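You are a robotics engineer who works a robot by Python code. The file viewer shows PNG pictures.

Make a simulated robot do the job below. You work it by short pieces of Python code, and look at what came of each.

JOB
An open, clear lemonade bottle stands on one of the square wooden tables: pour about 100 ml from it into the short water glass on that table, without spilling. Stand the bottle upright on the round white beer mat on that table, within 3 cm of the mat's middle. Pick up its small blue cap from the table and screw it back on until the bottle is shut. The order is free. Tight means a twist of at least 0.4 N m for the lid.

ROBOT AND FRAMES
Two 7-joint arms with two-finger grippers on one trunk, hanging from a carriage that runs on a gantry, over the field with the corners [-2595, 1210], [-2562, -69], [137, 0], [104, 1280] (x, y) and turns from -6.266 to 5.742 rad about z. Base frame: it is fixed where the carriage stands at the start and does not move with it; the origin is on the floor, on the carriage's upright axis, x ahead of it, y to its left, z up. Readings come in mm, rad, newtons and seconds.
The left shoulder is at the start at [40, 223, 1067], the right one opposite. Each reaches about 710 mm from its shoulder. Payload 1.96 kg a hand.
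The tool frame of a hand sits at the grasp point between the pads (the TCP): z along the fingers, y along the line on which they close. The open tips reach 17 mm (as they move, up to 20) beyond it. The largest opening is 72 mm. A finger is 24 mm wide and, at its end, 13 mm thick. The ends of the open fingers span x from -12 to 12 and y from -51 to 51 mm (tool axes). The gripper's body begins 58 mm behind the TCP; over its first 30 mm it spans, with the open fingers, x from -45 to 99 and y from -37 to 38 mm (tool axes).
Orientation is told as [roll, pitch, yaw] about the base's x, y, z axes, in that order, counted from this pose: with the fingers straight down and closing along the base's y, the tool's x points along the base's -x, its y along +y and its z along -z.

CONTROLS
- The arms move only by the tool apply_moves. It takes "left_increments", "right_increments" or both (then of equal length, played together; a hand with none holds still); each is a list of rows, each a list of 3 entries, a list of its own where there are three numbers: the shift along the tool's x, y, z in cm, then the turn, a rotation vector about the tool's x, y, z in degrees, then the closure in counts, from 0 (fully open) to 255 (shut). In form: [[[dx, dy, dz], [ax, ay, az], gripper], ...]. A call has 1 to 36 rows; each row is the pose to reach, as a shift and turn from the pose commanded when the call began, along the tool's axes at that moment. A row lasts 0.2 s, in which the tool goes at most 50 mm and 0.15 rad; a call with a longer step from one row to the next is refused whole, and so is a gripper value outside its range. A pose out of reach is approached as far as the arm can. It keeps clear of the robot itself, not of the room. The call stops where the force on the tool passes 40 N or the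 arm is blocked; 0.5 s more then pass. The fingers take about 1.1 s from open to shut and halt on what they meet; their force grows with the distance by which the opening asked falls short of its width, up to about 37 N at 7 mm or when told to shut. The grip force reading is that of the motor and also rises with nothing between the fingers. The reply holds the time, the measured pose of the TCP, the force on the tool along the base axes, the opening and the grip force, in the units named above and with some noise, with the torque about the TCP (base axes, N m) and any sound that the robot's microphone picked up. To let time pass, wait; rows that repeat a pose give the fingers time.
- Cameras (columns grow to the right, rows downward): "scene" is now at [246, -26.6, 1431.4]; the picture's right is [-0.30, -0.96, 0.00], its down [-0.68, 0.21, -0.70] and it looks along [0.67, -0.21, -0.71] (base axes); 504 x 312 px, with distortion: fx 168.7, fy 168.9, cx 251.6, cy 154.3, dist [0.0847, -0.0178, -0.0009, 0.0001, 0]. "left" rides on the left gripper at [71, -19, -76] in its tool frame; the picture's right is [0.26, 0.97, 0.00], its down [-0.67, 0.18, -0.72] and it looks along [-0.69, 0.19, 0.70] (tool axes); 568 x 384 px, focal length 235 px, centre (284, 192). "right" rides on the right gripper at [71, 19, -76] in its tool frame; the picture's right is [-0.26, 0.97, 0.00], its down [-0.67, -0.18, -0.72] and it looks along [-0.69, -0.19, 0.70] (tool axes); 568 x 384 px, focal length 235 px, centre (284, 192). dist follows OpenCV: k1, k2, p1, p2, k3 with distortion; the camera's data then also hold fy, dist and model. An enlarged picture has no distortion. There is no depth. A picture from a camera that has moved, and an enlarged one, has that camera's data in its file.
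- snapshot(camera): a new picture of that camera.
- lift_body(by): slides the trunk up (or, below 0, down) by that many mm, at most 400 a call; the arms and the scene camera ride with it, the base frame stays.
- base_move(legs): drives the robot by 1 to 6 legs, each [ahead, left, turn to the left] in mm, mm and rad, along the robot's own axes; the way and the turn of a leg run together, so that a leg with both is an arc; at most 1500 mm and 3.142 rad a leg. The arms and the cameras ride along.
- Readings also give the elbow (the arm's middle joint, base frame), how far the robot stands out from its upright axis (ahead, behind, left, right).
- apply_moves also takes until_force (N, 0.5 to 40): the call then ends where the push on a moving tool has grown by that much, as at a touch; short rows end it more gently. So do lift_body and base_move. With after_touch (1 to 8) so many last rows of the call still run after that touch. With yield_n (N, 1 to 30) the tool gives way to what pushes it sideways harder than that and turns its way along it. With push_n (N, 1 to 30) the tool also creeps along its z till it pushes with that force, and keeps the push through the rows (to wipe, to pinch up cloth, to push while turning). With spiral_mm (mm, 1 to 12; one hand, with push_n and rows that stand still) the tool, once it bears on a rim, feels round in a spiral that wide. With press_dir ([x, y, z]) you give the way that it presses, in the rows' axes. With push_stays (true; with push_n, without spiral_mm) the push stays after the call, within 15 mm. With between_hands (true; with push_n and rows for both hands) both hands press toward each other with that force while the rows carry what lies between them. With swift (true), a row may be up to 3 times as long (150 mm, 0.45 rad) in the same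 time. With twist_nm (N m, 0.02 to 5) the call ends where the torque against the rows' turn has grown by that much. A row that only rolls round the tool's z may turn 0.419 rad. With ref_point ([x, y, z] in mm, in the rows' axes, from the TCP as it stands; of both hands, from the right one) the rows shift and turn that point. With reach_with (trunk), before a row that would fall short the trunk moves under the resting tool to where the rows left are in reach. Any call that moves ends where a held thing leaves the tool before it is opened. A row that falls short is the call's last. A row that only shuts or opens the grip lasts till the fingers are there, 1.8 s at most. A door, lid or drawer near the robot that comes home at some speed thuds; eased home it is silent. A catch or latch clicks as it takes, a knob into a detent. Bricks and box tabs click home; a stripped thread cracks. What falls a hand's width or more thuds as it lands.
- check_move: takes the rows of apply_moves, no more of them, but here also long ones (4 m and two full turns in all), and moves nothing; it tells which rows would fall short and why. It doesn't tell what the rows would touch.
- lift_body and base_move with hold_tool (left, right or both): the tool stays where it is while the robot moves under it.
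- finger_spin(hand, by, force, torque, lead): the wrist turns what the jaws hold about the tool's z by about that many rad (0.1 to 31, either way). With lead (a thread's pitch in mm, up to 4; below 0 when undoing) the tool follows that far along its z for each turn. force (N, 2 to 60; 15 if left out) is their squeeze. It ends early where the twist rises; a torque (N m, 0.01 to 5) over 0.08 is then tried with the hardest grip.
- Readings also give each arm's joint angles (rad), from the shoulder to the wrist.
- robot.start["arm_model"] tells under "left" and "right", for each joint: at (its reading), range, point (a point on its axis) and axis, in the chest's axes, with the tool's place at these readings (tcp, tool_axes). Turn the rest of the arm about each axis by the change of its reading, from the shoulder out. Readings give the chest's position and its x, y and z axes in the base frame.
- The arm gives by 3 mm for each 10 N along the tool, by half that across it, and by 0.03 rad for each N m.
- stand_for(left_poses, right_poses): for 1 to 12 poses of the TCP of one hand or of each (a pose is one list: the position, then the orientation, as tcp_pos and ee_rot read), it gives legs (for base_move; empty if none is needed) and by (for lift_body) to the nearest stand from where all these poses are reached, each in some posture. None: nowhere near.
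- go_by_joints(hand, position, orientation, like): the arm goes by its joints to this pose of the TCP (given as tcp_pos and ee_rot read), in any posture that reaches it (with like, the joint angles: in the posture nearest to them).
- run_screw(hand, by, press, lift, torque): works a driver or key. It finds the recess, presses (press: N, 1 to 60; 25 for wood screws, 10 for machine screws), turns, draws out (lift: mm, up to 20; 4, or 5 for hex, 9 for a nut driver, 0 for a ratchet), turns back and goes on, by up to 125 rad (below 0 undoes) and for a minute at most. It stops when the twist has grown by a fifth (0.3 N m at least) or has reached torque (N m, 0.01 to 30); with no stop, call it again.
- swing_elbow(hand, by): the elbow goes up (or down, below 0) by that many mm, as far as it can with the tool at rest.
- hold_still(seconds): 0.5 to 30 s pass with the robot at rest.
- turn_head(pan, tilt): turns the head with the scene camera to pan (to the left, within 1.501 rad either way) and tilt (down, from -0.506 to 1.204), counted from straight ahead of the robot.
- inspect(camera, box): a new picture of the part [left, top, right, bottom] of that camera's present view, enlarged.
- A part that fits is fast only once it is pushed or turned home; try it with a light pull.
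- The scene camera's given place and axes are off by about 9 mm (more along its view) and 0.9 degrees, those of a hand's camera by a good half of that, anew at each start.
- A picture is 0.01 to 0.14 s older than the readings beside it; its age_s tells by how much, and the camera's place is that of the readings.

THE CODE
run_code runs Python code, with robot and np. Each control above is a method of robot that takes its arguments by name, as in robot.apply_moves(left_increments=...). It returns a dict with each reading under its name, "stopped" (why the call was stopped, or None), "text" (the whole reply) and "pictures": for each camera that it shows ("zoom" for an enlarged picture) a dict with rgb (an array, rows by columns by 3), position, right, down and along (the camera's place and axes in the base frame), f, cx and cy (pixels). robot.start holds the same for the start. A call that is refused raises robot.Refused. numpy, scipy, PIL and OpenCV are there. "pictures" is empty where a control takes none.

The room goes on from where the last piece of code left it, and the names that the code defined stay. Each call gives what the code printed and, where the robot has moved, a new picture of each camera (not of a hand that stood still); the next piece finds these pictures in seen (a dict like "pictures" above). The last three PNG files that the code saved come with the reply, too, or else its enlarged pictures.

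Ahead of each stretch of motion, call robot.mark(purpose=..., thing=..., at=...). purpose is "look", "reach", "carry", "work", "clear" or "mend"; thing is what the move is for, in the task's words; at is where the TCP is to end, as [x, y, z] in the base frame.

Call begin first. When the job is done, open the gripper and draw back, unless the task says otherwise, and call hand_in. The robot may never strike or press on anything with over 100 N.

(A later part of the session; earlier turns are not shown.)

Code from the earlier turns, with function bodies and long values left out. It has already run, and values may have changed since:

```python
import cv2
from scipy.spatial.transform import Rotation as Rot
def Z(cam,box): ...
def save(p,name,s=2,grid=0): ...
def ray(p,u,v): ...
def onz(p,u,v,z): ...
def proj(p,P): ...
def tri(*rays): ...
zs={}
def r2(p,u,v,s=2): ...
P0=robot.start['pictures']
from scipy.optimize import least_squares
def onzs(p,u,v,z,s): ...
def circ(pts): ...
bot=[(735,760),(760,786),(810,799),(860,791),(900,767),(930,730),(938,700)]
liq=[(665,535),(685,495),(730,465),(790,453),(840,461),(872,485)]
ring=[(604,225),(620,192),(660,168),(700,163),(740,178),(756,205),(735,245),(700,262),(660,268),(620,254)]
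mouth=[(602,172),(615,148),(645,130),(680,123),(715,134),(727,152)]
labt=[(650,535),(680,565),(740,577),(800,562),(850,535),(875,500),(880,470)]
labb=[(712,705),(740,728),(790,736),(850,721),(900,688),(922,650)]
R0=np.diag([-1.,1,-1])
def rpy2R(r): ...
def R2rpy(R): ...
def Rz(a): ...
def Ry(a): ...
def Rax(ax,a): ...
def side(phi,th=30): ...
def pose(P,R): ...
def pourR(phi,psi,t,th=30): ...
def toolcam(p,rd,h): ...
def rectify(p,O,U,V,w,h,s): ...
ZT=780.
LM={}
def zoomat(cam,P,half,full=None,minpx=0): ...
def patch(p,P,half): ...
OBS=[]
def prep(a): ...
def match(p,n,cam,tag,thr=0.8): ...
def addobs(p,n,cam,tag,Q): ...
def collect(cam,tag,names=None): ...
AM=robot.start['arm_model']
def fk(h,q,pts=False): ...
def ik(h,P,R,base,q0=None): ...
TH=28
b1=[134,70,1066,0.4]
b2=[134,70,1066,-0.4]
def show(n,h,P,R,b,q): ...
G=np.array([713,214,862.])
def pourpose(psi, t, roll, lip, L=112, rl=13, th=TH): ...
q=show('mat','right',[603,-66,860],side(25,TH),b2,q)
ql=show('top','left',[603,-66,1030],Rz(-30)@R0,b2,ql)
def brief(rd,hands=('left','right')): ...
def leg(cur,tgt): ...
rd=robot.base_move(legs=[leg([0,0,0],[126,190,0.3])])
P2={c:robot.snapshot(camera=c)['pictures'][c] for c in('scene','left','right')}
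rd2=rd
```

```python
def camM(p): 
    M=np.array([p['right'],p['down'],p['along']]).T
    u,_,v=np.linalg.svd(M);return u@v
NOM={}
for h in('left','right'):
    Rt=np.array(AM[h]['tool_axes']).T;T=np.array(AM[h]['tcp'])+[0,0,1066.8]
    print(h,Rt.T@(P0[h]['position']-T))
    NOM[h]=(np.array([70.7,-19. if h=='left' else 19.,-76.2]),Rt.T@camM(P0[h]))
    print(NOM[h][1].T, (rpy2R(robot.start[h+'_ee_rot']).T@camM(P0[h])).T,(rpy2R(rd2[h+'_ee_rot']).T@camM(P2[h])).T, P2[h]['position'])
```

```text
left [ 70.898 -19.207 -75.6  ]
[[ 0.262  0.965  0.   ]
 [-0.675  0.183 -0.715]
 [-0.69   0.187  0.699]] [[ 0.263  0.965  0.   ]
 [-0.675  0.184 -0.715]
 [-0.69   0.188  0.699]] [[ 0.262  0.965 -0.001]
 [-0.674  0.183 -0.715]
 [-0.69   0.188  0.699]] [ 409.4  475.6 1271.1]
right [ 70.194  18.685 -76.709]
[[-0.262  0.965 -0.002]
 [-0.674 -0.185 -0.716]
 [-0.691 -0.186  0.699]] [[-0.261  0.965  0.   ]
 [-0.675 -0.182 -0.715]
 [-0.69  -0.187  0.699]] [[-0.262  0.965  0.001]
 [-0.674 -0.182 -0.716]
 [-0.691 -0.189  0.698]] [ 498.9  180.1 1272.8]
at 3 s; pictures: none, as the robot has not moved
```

```python
for h,s in(('left',1),('right',-1)):
    NOM[h]=(np.array([70.7,-19.*s,-76.]),camM(dict(right=[.2617*s,.9652,0],down=[-.6751,.1831*s,-.7147],along=[-.6898,.187*s,.6995])))
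def cdir(p,u,v,s=1):
    u=(u+.5)/s-.5;v=(v+.5)/s-.5
    d=np.array([(u-p['cx'])/p['f'],(v-p['cy'])/p['f'],1]);return d/np.linalg.norm(d)
PIV=[('left',-1,cdir(zs['lp1'],291,179)),('left',1,cdir(zs['lp2'],836-568,185)),('right',-1,cdir(zs['rp1'],279,577-384)),('right',1,cdir(zs['rp2'],848-568,577-384))]
COB=[]
def addc(p,cam,tag,name,pts,s):
    COB.append((cam,name,tag,np.array(p['position']),camM(p),np.array([cdir(p,u,v,s) for u,v in pts])))
for n,pts in dict(b_bot=bot[:-1],b_liq=liq,b_mouth=mouth,b_labt=labt[1:-1],b_labb=labb[1:-1],b_ringt=ring[1:5],b_ringb=ring[6:]).items(): addc(zs['s_b'],'scene','t0',n,pts,3)
for n,pts in dict(b_bot=[(740,897),(780,925),(835,935),(890,920),(925,892)],b_liq=[(712,592),(735,560),(775,539),(820,532),(870,540),(910,562),(930,590)],b_mouth=[(730,108),(742,82),(770,67),(800,63),(835,70),(860,88),(868,108)],b_labt=[(715,612),(760,642),(820,652),(880,640),(925,610)],b_labb=[(735,818),(780,845),(830,852),(885,840),(925,812)],b_ringt=[(730,153),(765,128),(803,121),(845,129),(875,152)],b_ringb=[(728,213),(760,237),(803,245),(850,234),(878,210)]).items(): addc(zs['s_b1'],'scene','t1',n,pts,3)
for n,pts in dict(b_bot=[(379,790),(395,835),(440,875),(500,891),(555,882)],b_liq=[(555,532),(610,515),(670,527),(730,570),(762,620),(765,655)],b_labt=[(548,580),(575,630),(630,668),(690,683),(745,675)],b_labb=[(425,720),(445,772),(495,815),(560,836),(610,830)],b_ringt=[(860,222),(905,209),(950,218),(990,247)],b_ringb=[(834,275),(850,315),(895,347),(945,356),(990,342)]).items(): addc(zs['s_b2'],'scene','t2',n,pts,3)
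for n,pts in dict(b_bot=[(635,116),(670,99),(710,96),(760,111),(800,148)],b_liq=[(550,340),(570,380),(620,418),(680,433),(730,423),(762,392)],b_labt=[(555,312),(590,294),(640,293),(700,313),(745,352)],b_labb=[(610,168),(650,152),(700,153),(750,174),(790,212)]).items(): addc(zs['r_b2'],'right','t2',n,pts,2)
for n,pts in dict(g_rim=[(492,320),(520,232),(600,156),(720,125),(850,148),(960,230),(1014,350),(994,462),(925,535),(780,575),(660,552),(560,492),(505,400)],g_in=[(500,610),(520,675),(580,728),(670,746),(750,722),(795,660),(790,590),(740,525),(660,495)],g_bot=[(480,685),(520,745),(590,783),(660,791),(735,768)]).items(): addc(zs['s_g2'],'scene','t2',n,pts,3)
for n,pts in dict(g_rim=[(345,550),(375,435),(470,345),(600,313),(705,334),(810,425),(838,540),(800,650),(700,732),(580,758),(460,730),(375,655)],g_in=[(426,310),(450,235),(500,195),(570,180),(650,205),(700,270),(690,365),(640,418),(570,436),(490,417),(440,365)],g_bot=[(432,218),(470,175),(520,148),(575,140),(630,152),(680,188)]).items(): addc(zs['r_g2'],'right','t2',n,pts,2)
for n,pts in dict(g_rim=[(131,335),(148,288),(185,264),(240,256),(330,280),(440,342),(540,438),(600,535),(613,600),(590,660),(520,686),(440,674),(340,625),(230,535),(155,430)],g_in=[(512,290),(550,244),(620,260),(700,325),(748,405),(745,470),(700,488),(630,460),(560,400),(520,335)],g_bot=[(590,220),(650,240),(720,290),(775,365),(791,430)]).items(): addc(zs['l_g2'],'left','t2',n,pts,2)
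addc(zs['l_gc'],'left','t1','g_rim',[(471,608),(490,562),(530,535),(580,529),(640,543),(685,580),(702,625),(680,678),(600,703),(530,686),(485,650)],2)
addc(zs['r_gc'],'right','t1','g_rim',[(484,670),(510,605),(580,543),(660,508),(730,500),(778,518),(790,555),(755,620),(680,680),(600,714),(540,719),(497,702)],2)
addc(zs['s_gc'],'scene','t0','g_rim',[(281,182),(300,125),(350,83),(420,63),(470,75),(493,110),(470,163),(420,205),(350,227),(300,214)],2)
PAR=dict(zt=780.,px=10.,py=27.5,pz=-54.,bx=803.,by=37.,gx=713.,gy=214.)
for n,z,r in [('b_bot',780,27),('b_liq',855,26),('b_mouth',970,13),('b_labt',868,28),('b_labb',808,28),('b_ringt',958,16.5),('b_ringb',955,16.5),('g_rim',862,36),('g_in',790,22),('g_bot',780,26)]:
    PAR[n+'_z']=float(z);PAR[n+'_r']=float(r)
def BA(verbose=True):
    global CAL,VW
    for o in OBS:
        PAR.setdefault(o[1]+'x',LM[o[1]][0]);PAR.setdefault(o[1]+'y',LM[o[1]][1])
    keys=list(PAR);views=sorted({(o[0],o[2]) for o in OBS+COB});cams=['scene','left','right']
    n=len(keys);x0=np.r_[[PAR[k] for k in keys],np.zeros(18+6*len(views))]
    def un(x):
        return dict(zip(keys,x[:n])),dict(zip(cams,x[n:n+18].reshape(3,6))),dict(zip(views,x[n+18:].reshape(-1,6)))
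    def f(x,rep=False):
        p,c,v=un(x);r=[(x[:n]-x0[:n])/200]
        for k in cams: r.append(c[k]/(np.array([5,5,7,.009,.009,.009])*(1 if k=='scene' else .55)))
        for k in views: r.append(v[k]/(np.array([.5,.5,.5,.0012,.0012,.0012])*(4 if k==('scene','t0') else 1)))
        RR={k:Rot.from_rotvec((c[k[0]]+v[k])[3:]).as_matrix() for k in views}
        for cam,nm,tag,o,M,d in OBS:
            e=c[cam]+v[cam,tag];o2=o+M@e[:3];M2=M@RR[cam,tag]
            q=M2.T@(np.array([p[nm+'x'],p[nm+'y'],p['zt']+(1.5 if nm=='mat' else 0)])-o2)
            L=np.linalg.norm(q);r.append((q/L-d)*L/.4)
            if rep and np.abs(r[-1]).max()>2: print(cam,nm,tag,r[-1])
        for cam,nm,tag,o,M,D in COB:
            e=c[cam]+v[cam,tag];o2=o+M@e[:3];W=D@(M@RR[cam,tag]).T
            z=p['zt'] if nm.endswith('bot') else p[nm+'_z']
            Q=o2+W*((z-o2[2])/W[:,2])[:,None];dd=Q[:,:2]-[p[nm[0]+'x'],p[nm[0]+'y']];rr=np.linalg.norm(dd,axis=1)
            k=np.abs(W[:,2])/np.hypot(W[:,2],(W[:,:2]*dd).sum(1)/rr)
            r.append((rr-p[nm+'_r'])*k/.35)
            if rep and np.abs(r[-1]).max()>2: print(cam,nm,tag,r[-1])
        for cam,s,d in PIV:
            o,M=NOM[cam];e=c[cam];q=(M@Rot.from_rotvec(e[3:]).as_matrix()).T@(np.array([p['px'],s*p['py'],p['pz']])-o-M@e[:3])
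            L=np.linalg.norm(q);r.append((q/L-d)*L/.15)
        for k,(m,s) in PRI.items(): r.append([(p[k]-m)/s])
        return np.concatenate(r)
    s=least_squares(f,x0,x_scale='jac',loss='soft_l1',f_scale=2)
    p,CAL,VW=un(s.x);PAR.update(p);f(s.x,True)
    sd=np.sqrt(np.diag(np.linalg.inv(s.jac.T@s.jac)))
    if verbose:
        print(s.cost,{k:(round(float(p[k]),1),round(float(e),1)) for k,e in zip(keys,sd)})
        for i,k in enumerate(cams): print(k,CAL[k][:3],np.degrees(CAL[k][3:]),sd[n+6*i:n+6*i+3])
PRI={}
BA()
def cor(p,cam,tag=None):
    e=CAL[cam]+VW.get((cam,tag),0);M=camM(p);q=dict(p);q['position']=p['position']+M@e[:3]
    M=M@Rot.from_rotvec(e[3:]).as_matrix();q['right'],q['down'],q['along']=M.T;return q
```

```text
scene b_liq t0 [ 0.65   2.887  2.364  0.762  0.248 -1.008]
scene b_labt t2 [ 0.196  1.103  0.026 -0.866 -2.44 ]
scene g_in t2 [ 0.448 -0.232 -0.943 -1.307  1.269  2.784  2.25   1.785  0.291]
scene g_bot t2 [ 1.338  2.131  1.167  0.577 -0.002]
right g_in t2 [ 1.823  2.747  0.985 -0.823 -0.914  1.085  1.51   0.702 -2.098 -1.966
 -0.053]
left g_in t2 [-1.742  1.114 -0.754 -3.628 -2.767  0.65   1.112 -3.235 -4.281 -3.246]
left g_rim t1 [ 0.114 -0.32   0.945 -0.161  0.005 -1.016  0.056  2.5   -0.845 -1.824
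 -0.149]
scene g_rim t0 [ 0.126 -0.368 -0.615 -0.776  0.315  2.982 -1.966 -2.401 -0.273  0.293]
125.69996360161564 {'zt': (769.5, 3.1), 'px': (11.4, 2.3), 'py': (25.1, 0.9), 'pz': (-56.0, 2.5), 'bx': (815.2, 3.5), 'by': (33.0, 0.9), 'gx': (723.8, 3.1), 'gy': (217.2, 0.9), 'b_bot_z': (780.0, 200.0), 'b_bot_r': (26.5, 0.3), 'b_liq_z': (843.5, 3.0), 'b_liq_r': (26.8, 0.3), 'b_mouth_z': (965.7, 2.8), 'b_mouth_r': (13.5, 0.2), 'b_labt_z': (860.0, 3.0), 'b_labt_r': (28.3, 0.4), 'b_labb_z': (800.6, 3.1), 'b_labb_r': (29.2, 0.4), 'b_ringt_z': (951.5, 2.8), 'b_ringt_r': (16.2, 0.4), 'b_ringb_z': (949.7, 2.8), 'b_ringb_r': (16.2, 0.3), 'g_rim_z': (853.8, 2.9), 'g_rim_r': (36.6, 0.1), 'g_in_z': (776.8, 3.1), 'g_in_r': (22.7, 0.1), 'g_bot_z': (780.0, 200.0), 'g_bot_r': (25.9, 0.2), 'kAx': (639.3, 3.0), 'kAy': (145.4, 0.8), 'kBx': (298.2, 2.2), 'kBy': (186.3, 0.8), 'kCx': (997.2, 4.1), 'kCy': (102.9, 1.2), 'kDx': (976.3, 4.2), 'kDy': (-37.7, 1.2), 'matx': (613.5, 3.1), 'maty': (-69.0, 0.9), 'kEx': (529.7, 2.5), 'kEy': (426.2, 1.3)}
scene [ 3.585 -3.319  0.354] [-0.01   0.216 -0.59 ] [0.95  2.188 2.47 ]
left [0.097 2.716 2.877] [-0.398  0.135 -0.23 ] [0.686 2.207 2.499]
right [-1.582 -6.744 -2.943] [-0.083 -0.271  0.388] [0.654 2.321 2.576]
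at 3 s; pictures: none, as the robot has not moved
```

```python
def cur(h,r=None):
    r=r or rd
    return np.array(r[h+'_tcp_pos'],float),rpy2R(r[h+'_ee_rot'])
def torows(h,poses,grip,start=None):
    T,R=start or cur(h);rows=[]
    for i,(P,Q) in enumerate(poses):
        g=grip[i] if np.ndim(grip) else grip
        rows.append([[round(float(x),3) for x in R.T@(np.array(P)-T)/10],[round(float(x),3) for x in Rot.from_matrix(R.T@Q).as_rotvec(degrees=True)],int(round(g))])
    return rows
def slerp(A,B,s): return A@Rot.from_rotvec(Rot.from_matrix(A.T@B).as_rotvec()*s).as_matrix()
def bez(C,s):
    C=[np.array(c,float) for c in C]
    while len(C)>1: C=[a*(1-s)+b*s for a,b in zip(C,C[1:])]
    return C[0]
def ease(n): 
    t=np.arange(1,n+1)/n;return .5-.5*np.cos(np.pi*t)
def steps(h,poses):
    T,R=cur(h);a=b=0
    for P,Q in poses:
        a=max(a,np.linalg.norm(P-T));b=max(b,Rot.from_matrix(R.T@Q).magnitude());T,R=P,Q
    return round(a,1),round(b,3)
PHI=8
T,R=cur('right');Rg=side(PHI,TH)
u=np.array([np.cos(np.radians(PHI)),np.sin(np.radians(PHI)),0])
pre=np.array([812,34,882])-105*u
path=[(bez([T,[600,50,1040],pre-50*u+[0,0,45],pre],s),slerp(R,Rg,s)) for s in ease(16)]
print(steps('right',path))
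rows=torows('right',path,0)
ck=robot.check_move(right_increments=rows);print(ck['text'])
```

```text
(np.float64(42.1), 0.107)
every row is in reach
at 3 s; pictures: scene
```

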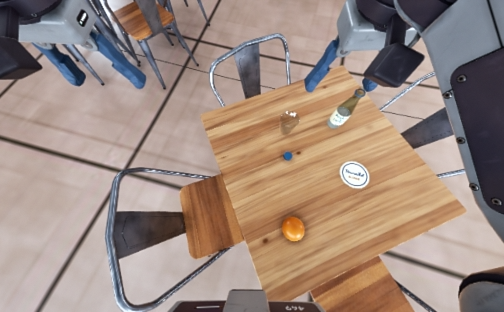

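```python
robot.mark(purpose='reach',thing='lemonade bottle',at=[812,34,852])
rd=robot.apply_moves(right_increments=rows);brief(rd,['right']);print(pre,R2rpy(Rg))
P3=robot.snapshot(camera='right')['pictures']['right']
zs['r_b3a']=zoomat('right',[812,34,820],[30,30,55],P3); save(zs['r_b3a'],'a.png',2)
zs['r_b3b']=zoomat('right',[812,34,918],[25,25,58],P3); save(zs['r_b3b'],'b.png',2)
save(P3,'c.png',2)
```

```text
t 6.9 stopped None chest [125.4, 190.6, 1065.9] [127.3, 191.9, 0.297]
right [707.9, 20.0, 881.4] [-0.002, -1.081, 0.145] F [-0.2, -0.1, -0.8] T [0.01, 0.01, 0.02] w 72.0 0.1 q [2.318, 0.574, 0.047, 1.957, -0.021, 0.735, -0.499] elb [441.0, -94.6, 1195.6]
>> right joints allow a turn about the tool's z of: [4.189, -3.316]
[708.022  19.387 882.   ] [-0.    -1.082  0.14 ]
at 7 s; pictures: scene, right, a.png, b.png, c.png
```

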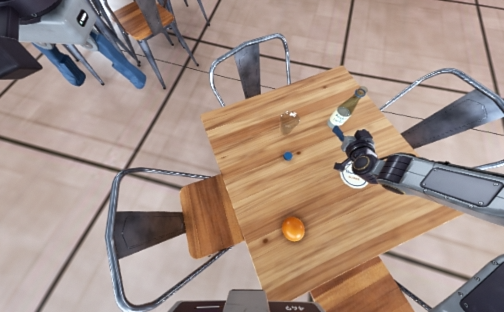

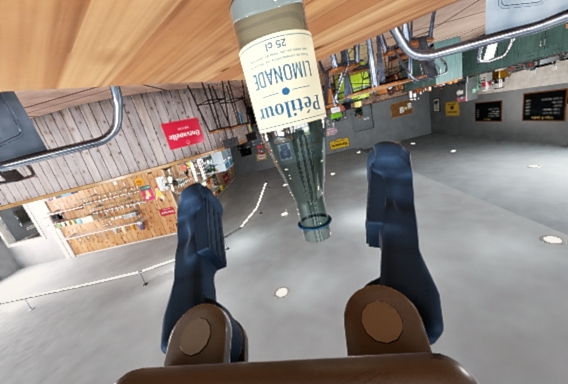

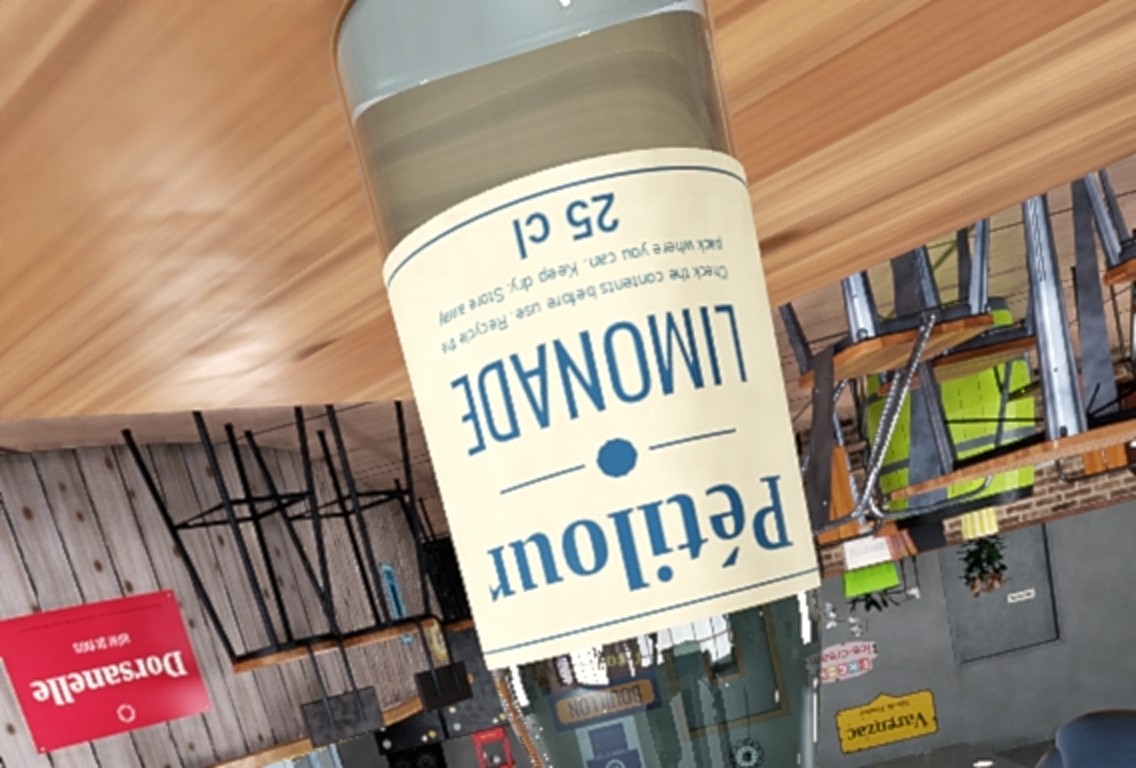

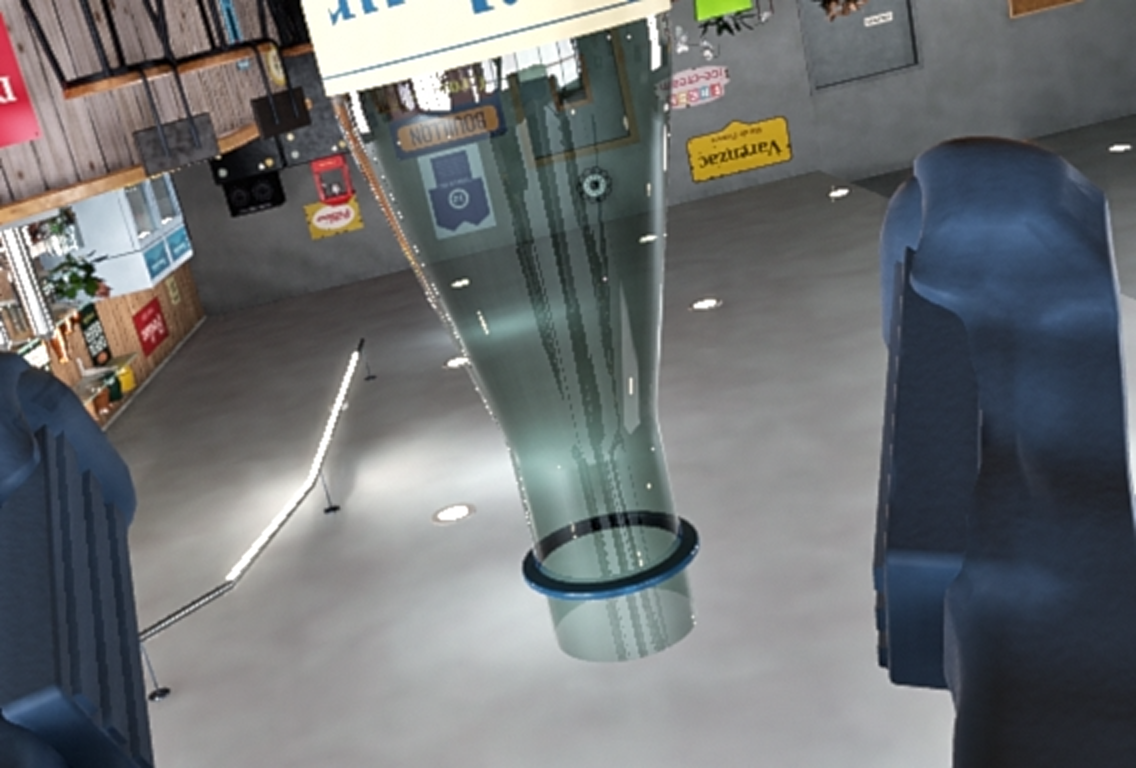

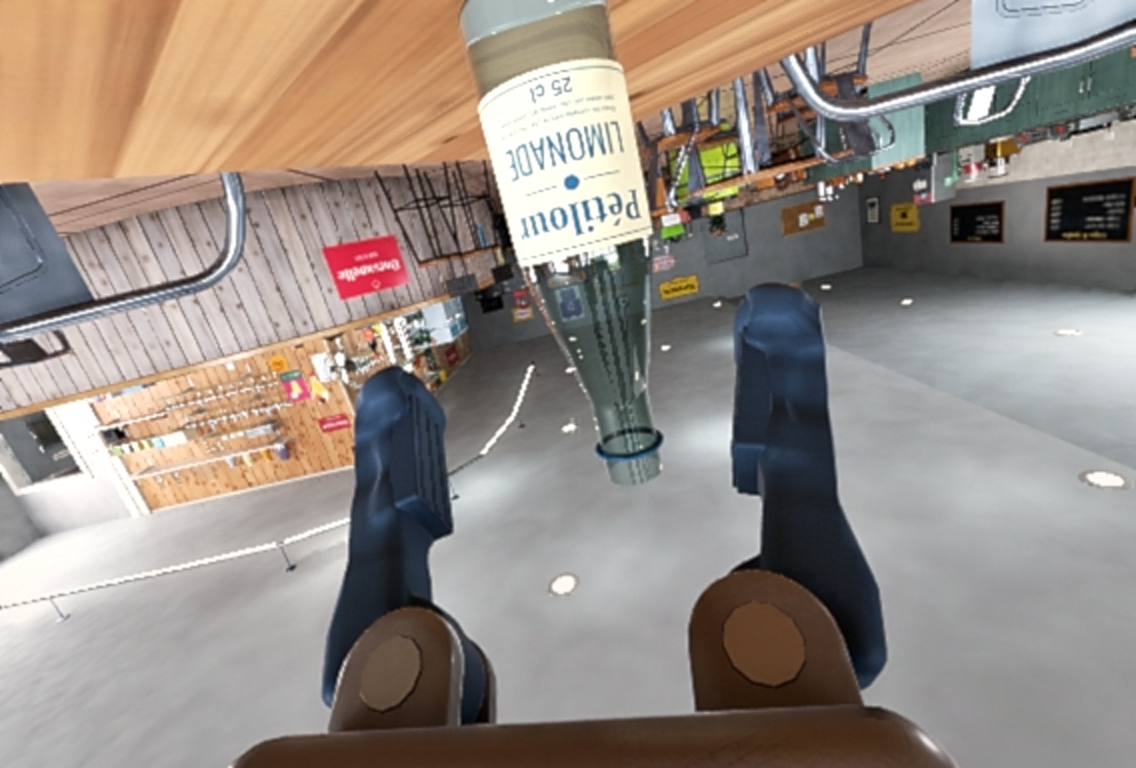

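```python
POB=[];SOB=[]
def addp(p,cam,tag,name,uv,s,init):
    POB.append((cam,name,tag,np.array(p['position']),camM(p),cdir(p,*uv,s)))
    for k,x in zip('xyz',init): PAR.setdefault(name+k,float(x))
def adds(p,cam,tag,name,pts,s):
    SOB.append((cam,name,tag,np.array(p['position']),camM(p),np.array([cdir(p,u,v,s) for u,v in pts])))
for k,cam,tag,uv,s in[('s_b','scene','t0',(796,638),3),('s_b1','scene','t1',(823,736),3),('s_b2','scene','t2',(610,742),3),('r_b2','right','t2',(642,233),2),('r_b3a','right','t3',(616,458),2)]: addp(zs[k],cam,tag,'dot',uv,s,[787,30,830])
adds(zs['r_b3a'],'right','t3','b_labb',[(383,268),(485,668),(746,172),(821,585)],2)
addc(zs['r_b3a'],'right','t3','b_labb',[(420,225),(480,192),(560,165),(650,148),(710,149)],2)
addc(zs['r_b3b'],'right','t3','b_mouth',[(560,647),(580,657),(615,661),(655,654),(685,638)],2)
addc(zs['r_b3b'],'right','t3','b_ringt',[(535,590),(580,601),(630,595),(675,575)],2)
addc(zs['r_b3b'],'right','t3','b_ringb',[(555,530),(590,517),(635,511),(675,515)],2)
COB=[o for o in COB if not(o[0]=='left' and o[1]=='g_in')]
addc(zs['l_g2'],'left','t2','g_in',[(495,300),(515,258),(550,244),(620,260),(700,325),(748,405),(745,470),(700,490),(630,468),(560,418),(510,355)],2)
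EXTRA=[]
def BA(verbose=True):
    global CAL,VW
    for o in OBS:
        PAR.setdefault(o[1]+'x',LM[o[1]][0]);PAR.setdefault(o[1]+'y',LM[o[1]][1])
    keys=list(PAR);views=sorted({(o[0],o[2]) for o in OBS+COB+POB+SOB});cams=['scene','left','right']
    n=len(keys);x0=np.r_[[PAR[k] for k in keys],np.zeros(18+6*len(views))]
    def un(x):
        return dict(zip(keys,x[:n])),dict(zip(cams,x[n:n+18].reshape(3,6))),dict(zip(views,x[n+18:].reshape(-1,6)))
    def f(x,rep=False):
        p,c,v=un(x);r=[(x[:n]-x0[:n])/200]
        for k in cams: r.append(c[k]/(np.array([5,5,7,.009,.009,.009])*(1 if k=='scene' else .55)))
        for k in views: r.append(v[k]/(np.array([.6,.6,.6,.0015,.0015,.0015])*(3 if k==('scene','t0') else 1)))
        RR={k:Rot.from_rotvec((c[k[0]]+v[k])[3:]).as_matrix() for k in views}
        def note(*a):
            if rep and np.abs(r[-1]).max()>2.5: print(*a,r[-1].round(1))
        for cam,nm,tag,o,M,d in OBS+POB:
            e=c[cam]+v[cam,tag];o2=o+M@e[:3];M2=M@RR[cam,tag]
            q=M2.T@(np.array([p[nm+'x'],p[nm+'y'],p.get(nm+'z',p['zt']+(1.5 if nm=='mat' else 0))])-o2)
            L=np.linalg.norm(q);r.append((q/L-d)*L/.4);note(cam,nm,tag)
        for cam,nm,tag,o,M,D in COB:
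            e=c[cam]+v[cam,tag];o2=o+M@e[:3];W=D@(M@RR[cam,tag]).T
            z=p['zt'] if nm.endswith('bot') else p[nm+'_z']
            Q=o2+W*((z-o2[2])/W[:,2])[:,None];dd=Q[:,:2]-[p[nm[0]+'x'],p[nm[0]+'y']];rr=np.linalg.norm(dd,axis=1)
            k=np.abs(W[:,2])/np.hypot(W[:,2],(W[:,:2]*dd).sum(1)/rr)
            r.append((rr-p[nm+'_r'])*k/(.6 if nm=='g_in' else .35));note(cam,nm,tag)
        for cam,nm,tag,o,M,D in SOB:
            e=c[cam]+v[cam,tag];o2=o+M@e[:3];W=D@(M@RR[cam,tag]).T
            dd=np.array([p[nm[0]+'x'],p[nm[0]+'y']])-o2[:2]
            r.append((np.abs(W[:,0]*dd[1]-W[:,1]*dd[0])/np.hypot(W[:,0],W[:,1])-p[nm+'_r'])/.25);note(cam,nm,tag,'sil')
        for cam,s,d in PIV:
            o,M=NOM[cam];e=c[cam];q=(M@Rot.from_rotvec(e[3:]).as_matrix()).T@(np.array([p['px'],s*p['py'],p['pz']])-o-M@e[:3])
            L=np.linalg.norm(q);r.append((q/L-d)*L/.15);note(cam,'piv')
        for k,(m,s) in PRI.items(): r.append([(p[k]-m)/s])
        r.append([(p['b_labt_r']-p['b_labb_r'])/.05,(p['b_ringt_r']-p['b_ringb_r'])/.05])
        return np.concatenate(r)
    s=least_squares(f,x0,x_scale='jac')
    p,CAL,VW=un(s.x);PAR.update(p);f(s.x,True)
    sd=np.sqrt(np.diag(np.linalg.inv(s.jac.T@s.jac)))
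    if verbose:
        print(s.cost,{k:(round(float(p[k]),1),round(float(e),1)) for k,e in zip(keys,sd)})
        for i,k in enumerate(cams): print(k,CAL[k][:3],np.degrees(CAL[k][3:]),sd[n+6*i:n+6*i+3])
BA()
def sideview(ps,c,zlo,zhi,w=80,s=5):
    out=None
    for p in ps:
        d=np.array([c[0],c[1],0])-p['position']*[1,1,0];d/=np.linalg.norm(d);U=np.array([d[1],-d[0],0])
        im=rectify(p,np.array([c[0],c[1],zhi])-U*w/2,U,[0,0,-1],w,zhi-zlo,s)
        out=im if out is None else np.where(cv2.erode(im.max(2),np.ones((5,5)))[...,None]>0,im,out)
    out=out.copy()
    for k in range(0,int(zhi-zlo)+1,10):
        y=int((zhi-zlo-k)*s);cv2.line(out,(0,y),(int(w*s),y),(255,255,0),1);cv2.putText(out,str(k),(0,y-2),0,.4,(255,0,0))
    for k in range(0,w+1,10): cv2.line(out,(k*s,0),(k*s,out.shape[0]),(255,255,0),1)
    return out
Bc=[PAR['bx'],PAR['by']]
pp=[cor(zs[k],'right','t3') for k in('r_b3a','r_b3b')]
save(np.hstack([sideview(pp,Bc,PAR['zt']-10,PAR['zt']+110,s=8),sideview(pp,Bc,PAR['zt']+90,PAR['zt']+210,s=8)]),'a.png',1)
```

```text
scene b_liq t0 [ 0.5  2.7  2.2  0.7  0.2 -1. ]
scene b_labt t2 [ 0.1  1.1  0.1 -0.9 -2.7]
scene g_rim t0 [ 0.1 -0.5 -0.8 -0.9  0.3  3.1 -1.9 -2.3 -0.2  0.4]
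115.97034355516634 {'zt': (763.3, 1.1), 'px': (10.3, 2.1), 'py': (24.7, 0.7), 'pz': (-51.6, 1.1), 'bx': (817.7, 0.9), 'by': (33.3, 0.7), 'gx': (726.1, 0.9), 'gy': (217.9, 0.6), 'b_bot_z': (780.0, 200.0), 'b_bot_r': (26.4, 0.2), 'b_liq_z': (837.6, 1.0), 'b_liq_r': (26.9, 0.2), 'b_mouth_z': (960.0, 0.9), 'b_mouth_r': (13.5, 0.2), 'b_labt_z': (854.6, 1.0), 'b_labt_r': (28.6, 0.1), 'b_labb_z': (793.6, 1.0), 'b_labb_r': (28.6, 0.1), 'b_ringt_z': (945.9, 0.9), 'b_ringt_r': (16.3, 0.2), 'b_ringb_z': (944.2, 0.9), 'b_ringb_r': (16.3, 0.2), 'g_rim_z': (847.9, 1.0), 'g_rim_r': (36.7, 0.1), 'g_in_z': (771.7, 1.1), 'g_in_r': (23.0, 0.1), 'g_bot_z': (780.0, 200.0), 'g_bot_r': (25.9, 0.2), 'kAx': (641.5, 0.9), 'kAy': (145.9, 0.6), 'kBx': (299.6, 1.1), 'kBy': (186.8, 0.8), 'kCx': (1000.1, 1.3), 'kCy': (103.5, 0.8), 'kDx': (979.2, 1.3), 'kDy': (-37.4, 0.9), 'matx': (615.7, 0.9), 'maty': (-69.0, 0.8), 'kEx': (531.6, 1.0), 'kEy': (427.4, 0.8), 'dotx': (789.6, 1.0), 'doty': (32.5, 0.7), 'dotz': (829.8, 1.1)}
scene [ 3.527 -3.076  5.092] [-0.021  0.206 -0.606] [0.909 1.265 1.229]
left [-0.18   0.699  7.492] [-0.397  0.185 -0.186] [0.665 0.986 0.912]
right [-1.371 -8.559  1.803] [-0.057 -0.24   0.36 ] [0.613 1.005 0.857]
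at 7 s; pictures: a.png
```

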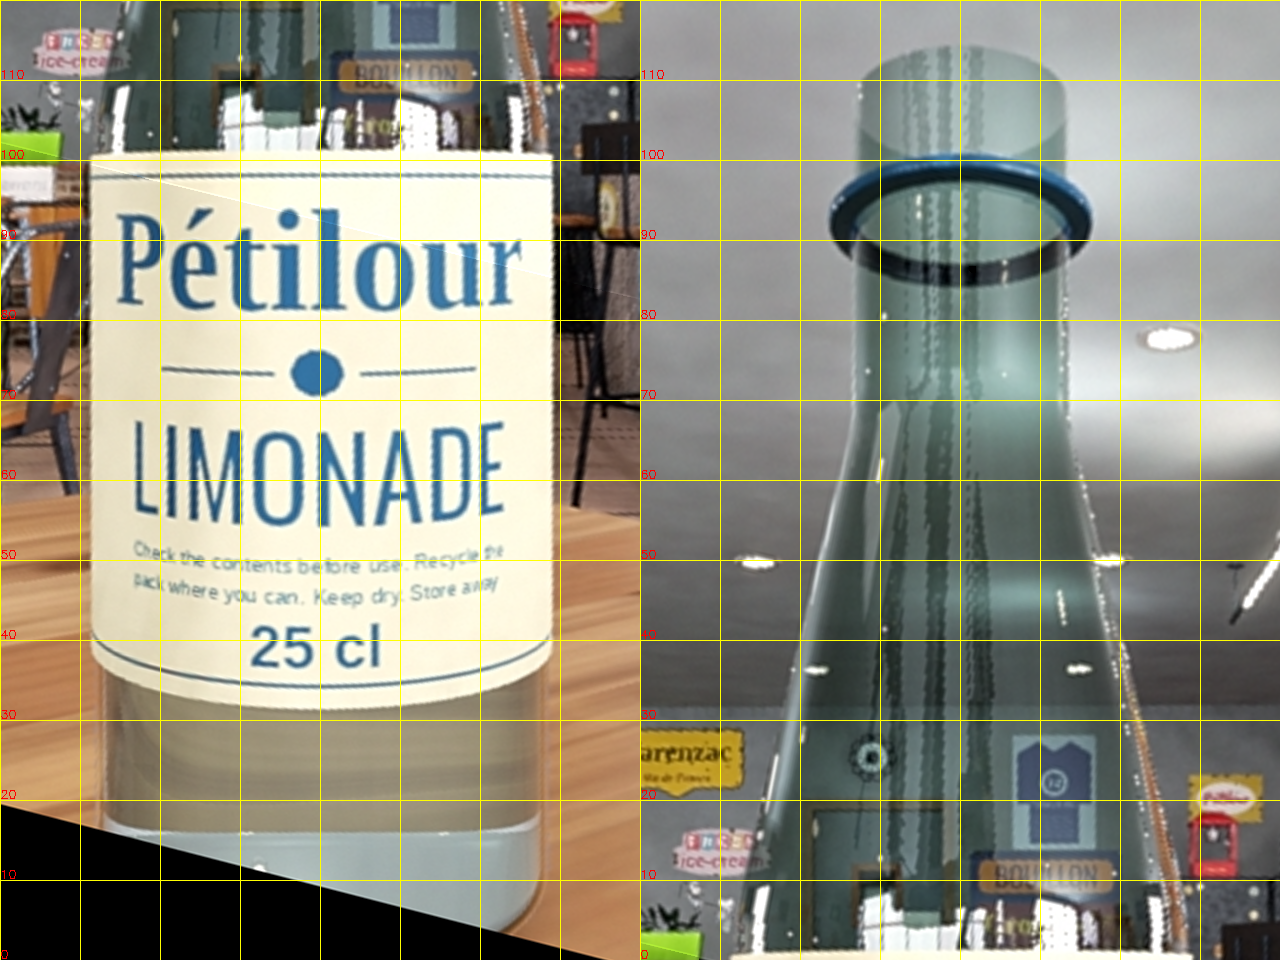

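```python
def tcam(p,h):
    o,M=NOM[h];e=CAL[h];q=dict(p);q['position']=o+M@e[:3]
    q['right'],q['down'],q['along']=(M@Rot.from_rotvec(e[3:]).as_matrix()).T;return q
def fingerview(p,h,x=12,s=6):
    im=rectify(tcam(p,h),[x,-60,30],[0,1,0],[0,0,-1],120,100,s)
    for y in range(-60,61,10): cv2.line(im,((y+60)*s,0),((y+60)*s,1000),(255,255,0) if y else (255,0,0),1)
    for z in range(-70,31,10): cv2.line(im,(0,(30-z)*s),(1200,(30-z)*s),(255,255,0) if z else (255,0,0),1)
    return im
save(np.hstack([fingerview(P0['left'],'left'),fingerview(P0['right'],'right')]),'a.png',1)
def draw(im,p,pts,s,col=(255,0,0),closed=False):
    uv=(proj(p,np.array(pts,float))+.5)*s-.5
    cv2.polylines(im,[np.round(uv*16).astype(np.int32)],closed,col,1,cv2.LINE_AA,4)
def big(p,s): return cv2.resize(p['rgb'],None,fx=s,fy=s,interpolation=cv2.INTER_CUBIC)
def ringpts(c,r,R=np.eye(3)):
    a=np.linspace(0,2*np.pi,73);return np.array(c,float)+r*(np.c_[np.cos(a),np.sin(a),0*a]@R.T)
T,R=cur('right')
p=cor(zoomat('scene',T-R[:,2]*20,60),'scene');im=big(p,2.5)
draw(im,p,[T+R@np.array(x) for x in[(-12,-51,17),(12,-51,17),(12,51,17),(-12,51,17)]],2.5,closed=True)
draw(im,p,[T+R@np.array(x) for x in[(-45,-37,-58),(99,-37,-58),(99,38,-58),(-45,38,-58)]],2.5,(0,255,0),closed=True)
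save(im,'b.png',1)
```

```text
at 7 s; pictures: a.png, b.png
```

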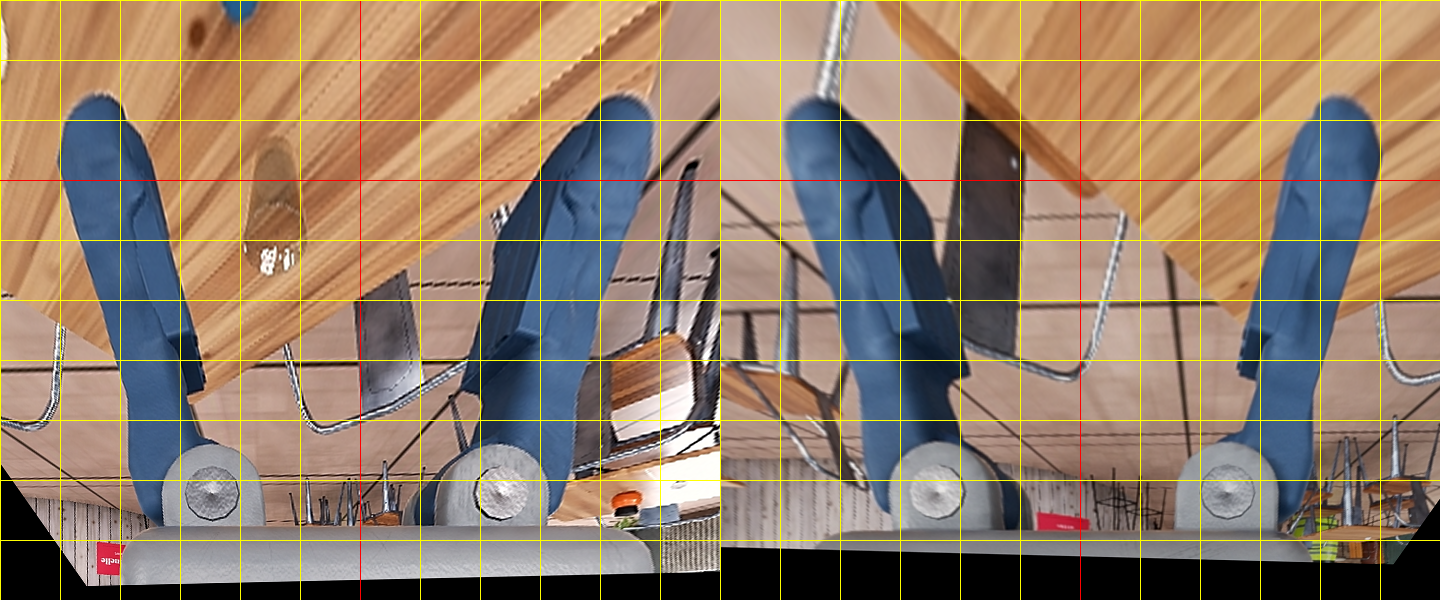

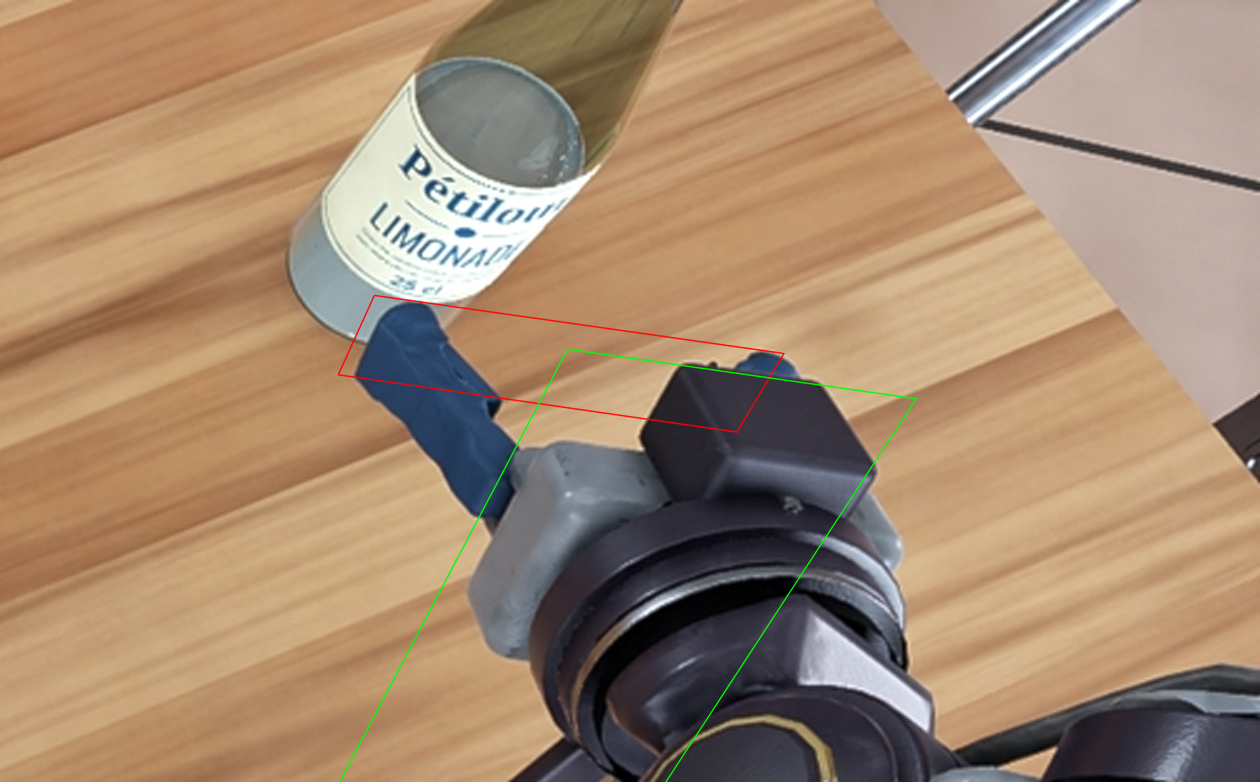

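```python
T,R=cur('right')
Pg=np.array([PAR['bx'],PAR['by'],PAR['zt']+77])+1.5*u
robot.mark(purpose='reach',thing='lemonade bottle',at=[float(x) for x in Pg])
path=[(bez([T,Pg-50*u+[0,0,8],Pg],s),slerp(R,Rg,s)) for s in ease(9)]
path+=[path[-1]]*2
rd=robot.apply_moves(right_increments=torows('right',path,[0]*10+[255]));brief(rd,['right']);print(Pg)
rdg=rd
p=cor(zoomat('scene',[PAR['bx'],PAR['by'],862],[35,35,100]),'scene');im=big(p,3)
for n in('b_mouth','b_ringt','b_liq','b_labt','b_labb'): draw(im,p,ringpts([PAR['bx'],PAR['by'],PAR[n+'_z']],PAR[n+'_r']),3)
zs['s_b4']=p
save(im,'a.png',1)
```

```text
t 10.4 stopped None chest [125.4, 190.3, 1065.8] [127.3, 191.9, 0.297]
right [819.2, 34.1, 840.8] [-0.008, -1.089, 0.141] F [0.4, -1.5, 0.1] T [-0.05, -0.08, -0.02] w 58.6 36.0 q [1.897, 0.436, 0.204, 1.269, -0.007, 0.442, -0.386] elb [482.7, -41.3, 1117.7]
>> left_mean force: [-0.16, 0.01, -0.04]
>> right_mean force: [-0.11, -0.27, 0.06]
>> right joints allow a turn about the tool's z of: [5.061, -5.585]
[819.156  33.546 840.286]
at 10 s; pictures: scene, right, a.png
```

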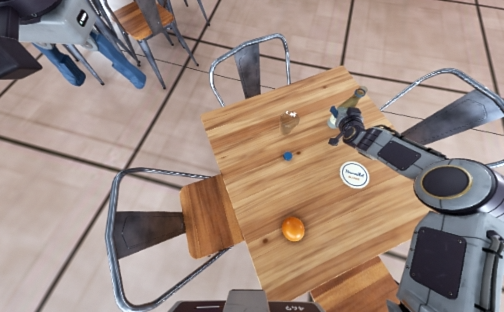

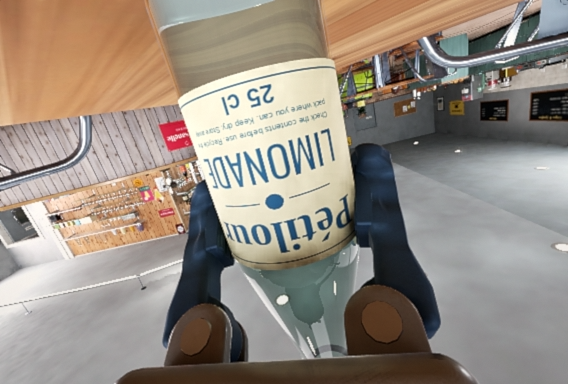

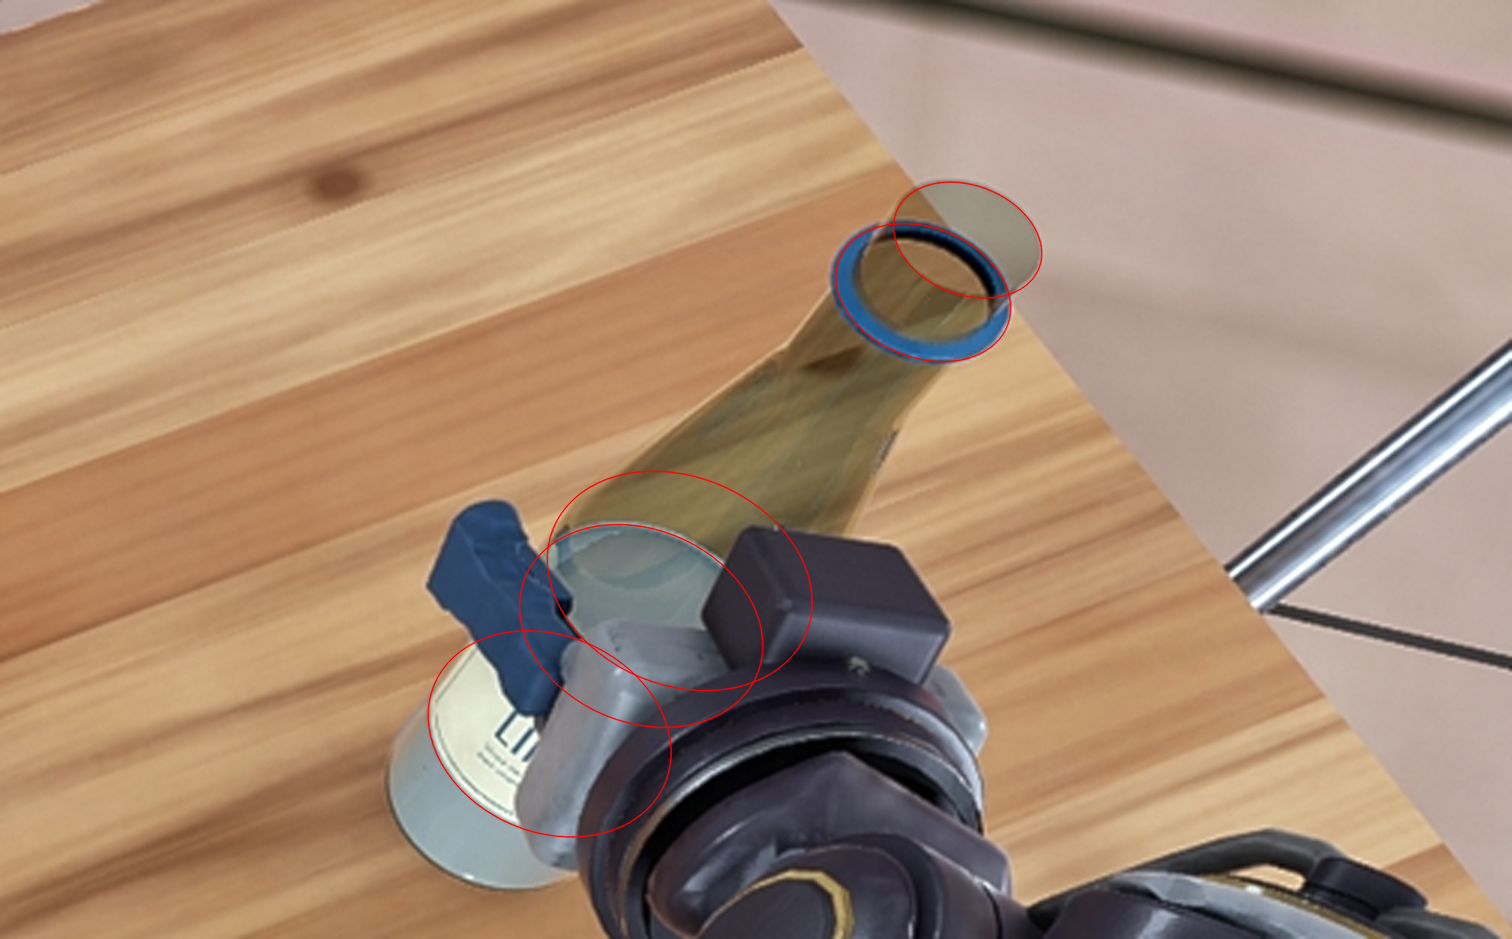

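```python
P4=robot.snapshot(camera='right')['pictures']['right']
zs['r_b4']=Z('right',[170,40,370,280])
addp(P4,'right','t4','dot',(274.5,201.5),1,None)
ZT=PAR['zt']
pz=[2.0,92,100,110,120,130,140,150,160,196.7];pr_=np.array([28.2,28.2,27.0,24.8,22.4,20.1,17.7,15.3,13.4,13.4])
def Vret(t,wall=1.3,head=0):
    z=np.linspace(2,196.7,800);r=np.interp(z,pz,pr_)-wall;t=np.radians(t)
    x=np.clip((r[-1]-(196.7-z)/np.tan(t)-head/np.sin(t))/r,-1,1)
    return np.sum(r*r*(np.arccos(x)-x*np.sqrt(1-x*x)))*(z[1]-z[0])/1000
V0=np.pi*26.9**2*72.3/1000;print(V0)
for t in range(74,96): print(t,round(Vret(t),1),round(V0-Vret(t),1),round(V0-Vret(t,head=1),1))
def Vglass(h,r0=23.,r1=35.2,H=76.2):
    r=r0+(r1-r0)*h/H;return np.pi*h*(r0*r0+r0*r+r*r)/3000
print([(h,round(Vglass(h))) for h in range(10,70,5)])
Tg,Rgr=cur('right',rdg)
# bottle frame (origin at base centre, z up, x along the approach) in the tool
Rb0=Rz(PHI);RB=Rgr.T@Rb0;PB=Rgr.T@(np.array([PAR['bx'],PAR['by'],ZT])-Tg)
def toolfor(Pb,Rb): 
    R=Rb@RB.T;return np.array(Pb)-R@PB,R
def bottle(r=None):
    T,R=cur('right',r);return T+R@PB,R@RB
G=np.array([PAR['gx'],PAR['gy'],PAR['g_rim_z']])
HB=196.7
def pourb(psi,t,roll,lip):
    c,s=np.cos(np.radians(psi)),np.sin(np.radians(psi))
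    Rt=Rax([-s,c,0],t);return np.array(lip)-Rt@(np.array([12*c,12*s,HB])),Rt@Rz(psi-90+roll)
base=[125.4,190.4,1066,0.296]
def clear(T,R,Pb,Rb):
    # clearance of hand and bottle to the glass and table
    pts=[]
    for x in np.linspace(-45,20,8):
        for y in(-45,-20,0,20,45):
            for z in(-58,-75,-90,-110): pts.append((x,y*(.5 if x<-25 else 1),z))
    for z in range(-90,-220,-15):
        for a in np.arange(0,6.28,.5): pts.append((45*np.cos(a),45*np.sin(a),z))
    pts+=[(99,y,z) for y in(-5,45) for z in(-58,-100)]+[(x,y,17) for x in(-12,12) for y in(-46,46)]
    H=T+np.array(pts)@R.T
    Bp=np.vstack([ringpts(Pb+Rb[:,2]*z,np.interp(z,pz,pr_),Rb) for z in np.linspace(0,HB,50)]+[ringpts(Pb+Rb[:,2]*182,16.4,Rb)])
    def d(X): return np.hypot(np.maximum(np.linalg.norm(X[:,:2]-G[:2],axis=1)-37,0),np.maximum(X[:,2]-G[2],0)).min()
    return [round(float(v)) for v in(d(H),d(Bp),H[:,2].min()-ZT,Bp[:,2].min()-ZT)]
for psi,roll in[(110,0),(115,-5),(120,-10),(115,10)]:
    qq=rd['right_joint angles'];print(psi,roll)
    dv=np.array([np.cos(np.radians(psi)),np.sin(np.radians(psi)),0])
    for t,dz,bk in[(45,85,60),(70,32,18),(78,22,10),(90,18,10)]:
        Pb,Rb=pourb(psi,t,roll,G+[0,0,dz]-bk*dv);P,R=toolfor(Pb,Rb); qq=show((t,P.round(),clear(P,R,Pb,Rb)),'right',P,R,base,qq)
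```

```text
Traceback (most recent call last):
  File "code20", line 4, in <module>
    addp(P4,'right','t4','dot',(274.5,201.5),1,None)
    ~~~~^^^^^^^^^^^^^^^^^^^^^^^^^^^^^^^^^^^^^^^^^^^^
  File "code17", line 5, in addp
    for k,x in zip('xyz',init): PAR.setdefault(name+k,float(x))
               ~~~^^^^^^^^^^^^
TypeError: 'NoneType' object is not iterable
at 10 s; pictures: 100_zoom.png
```

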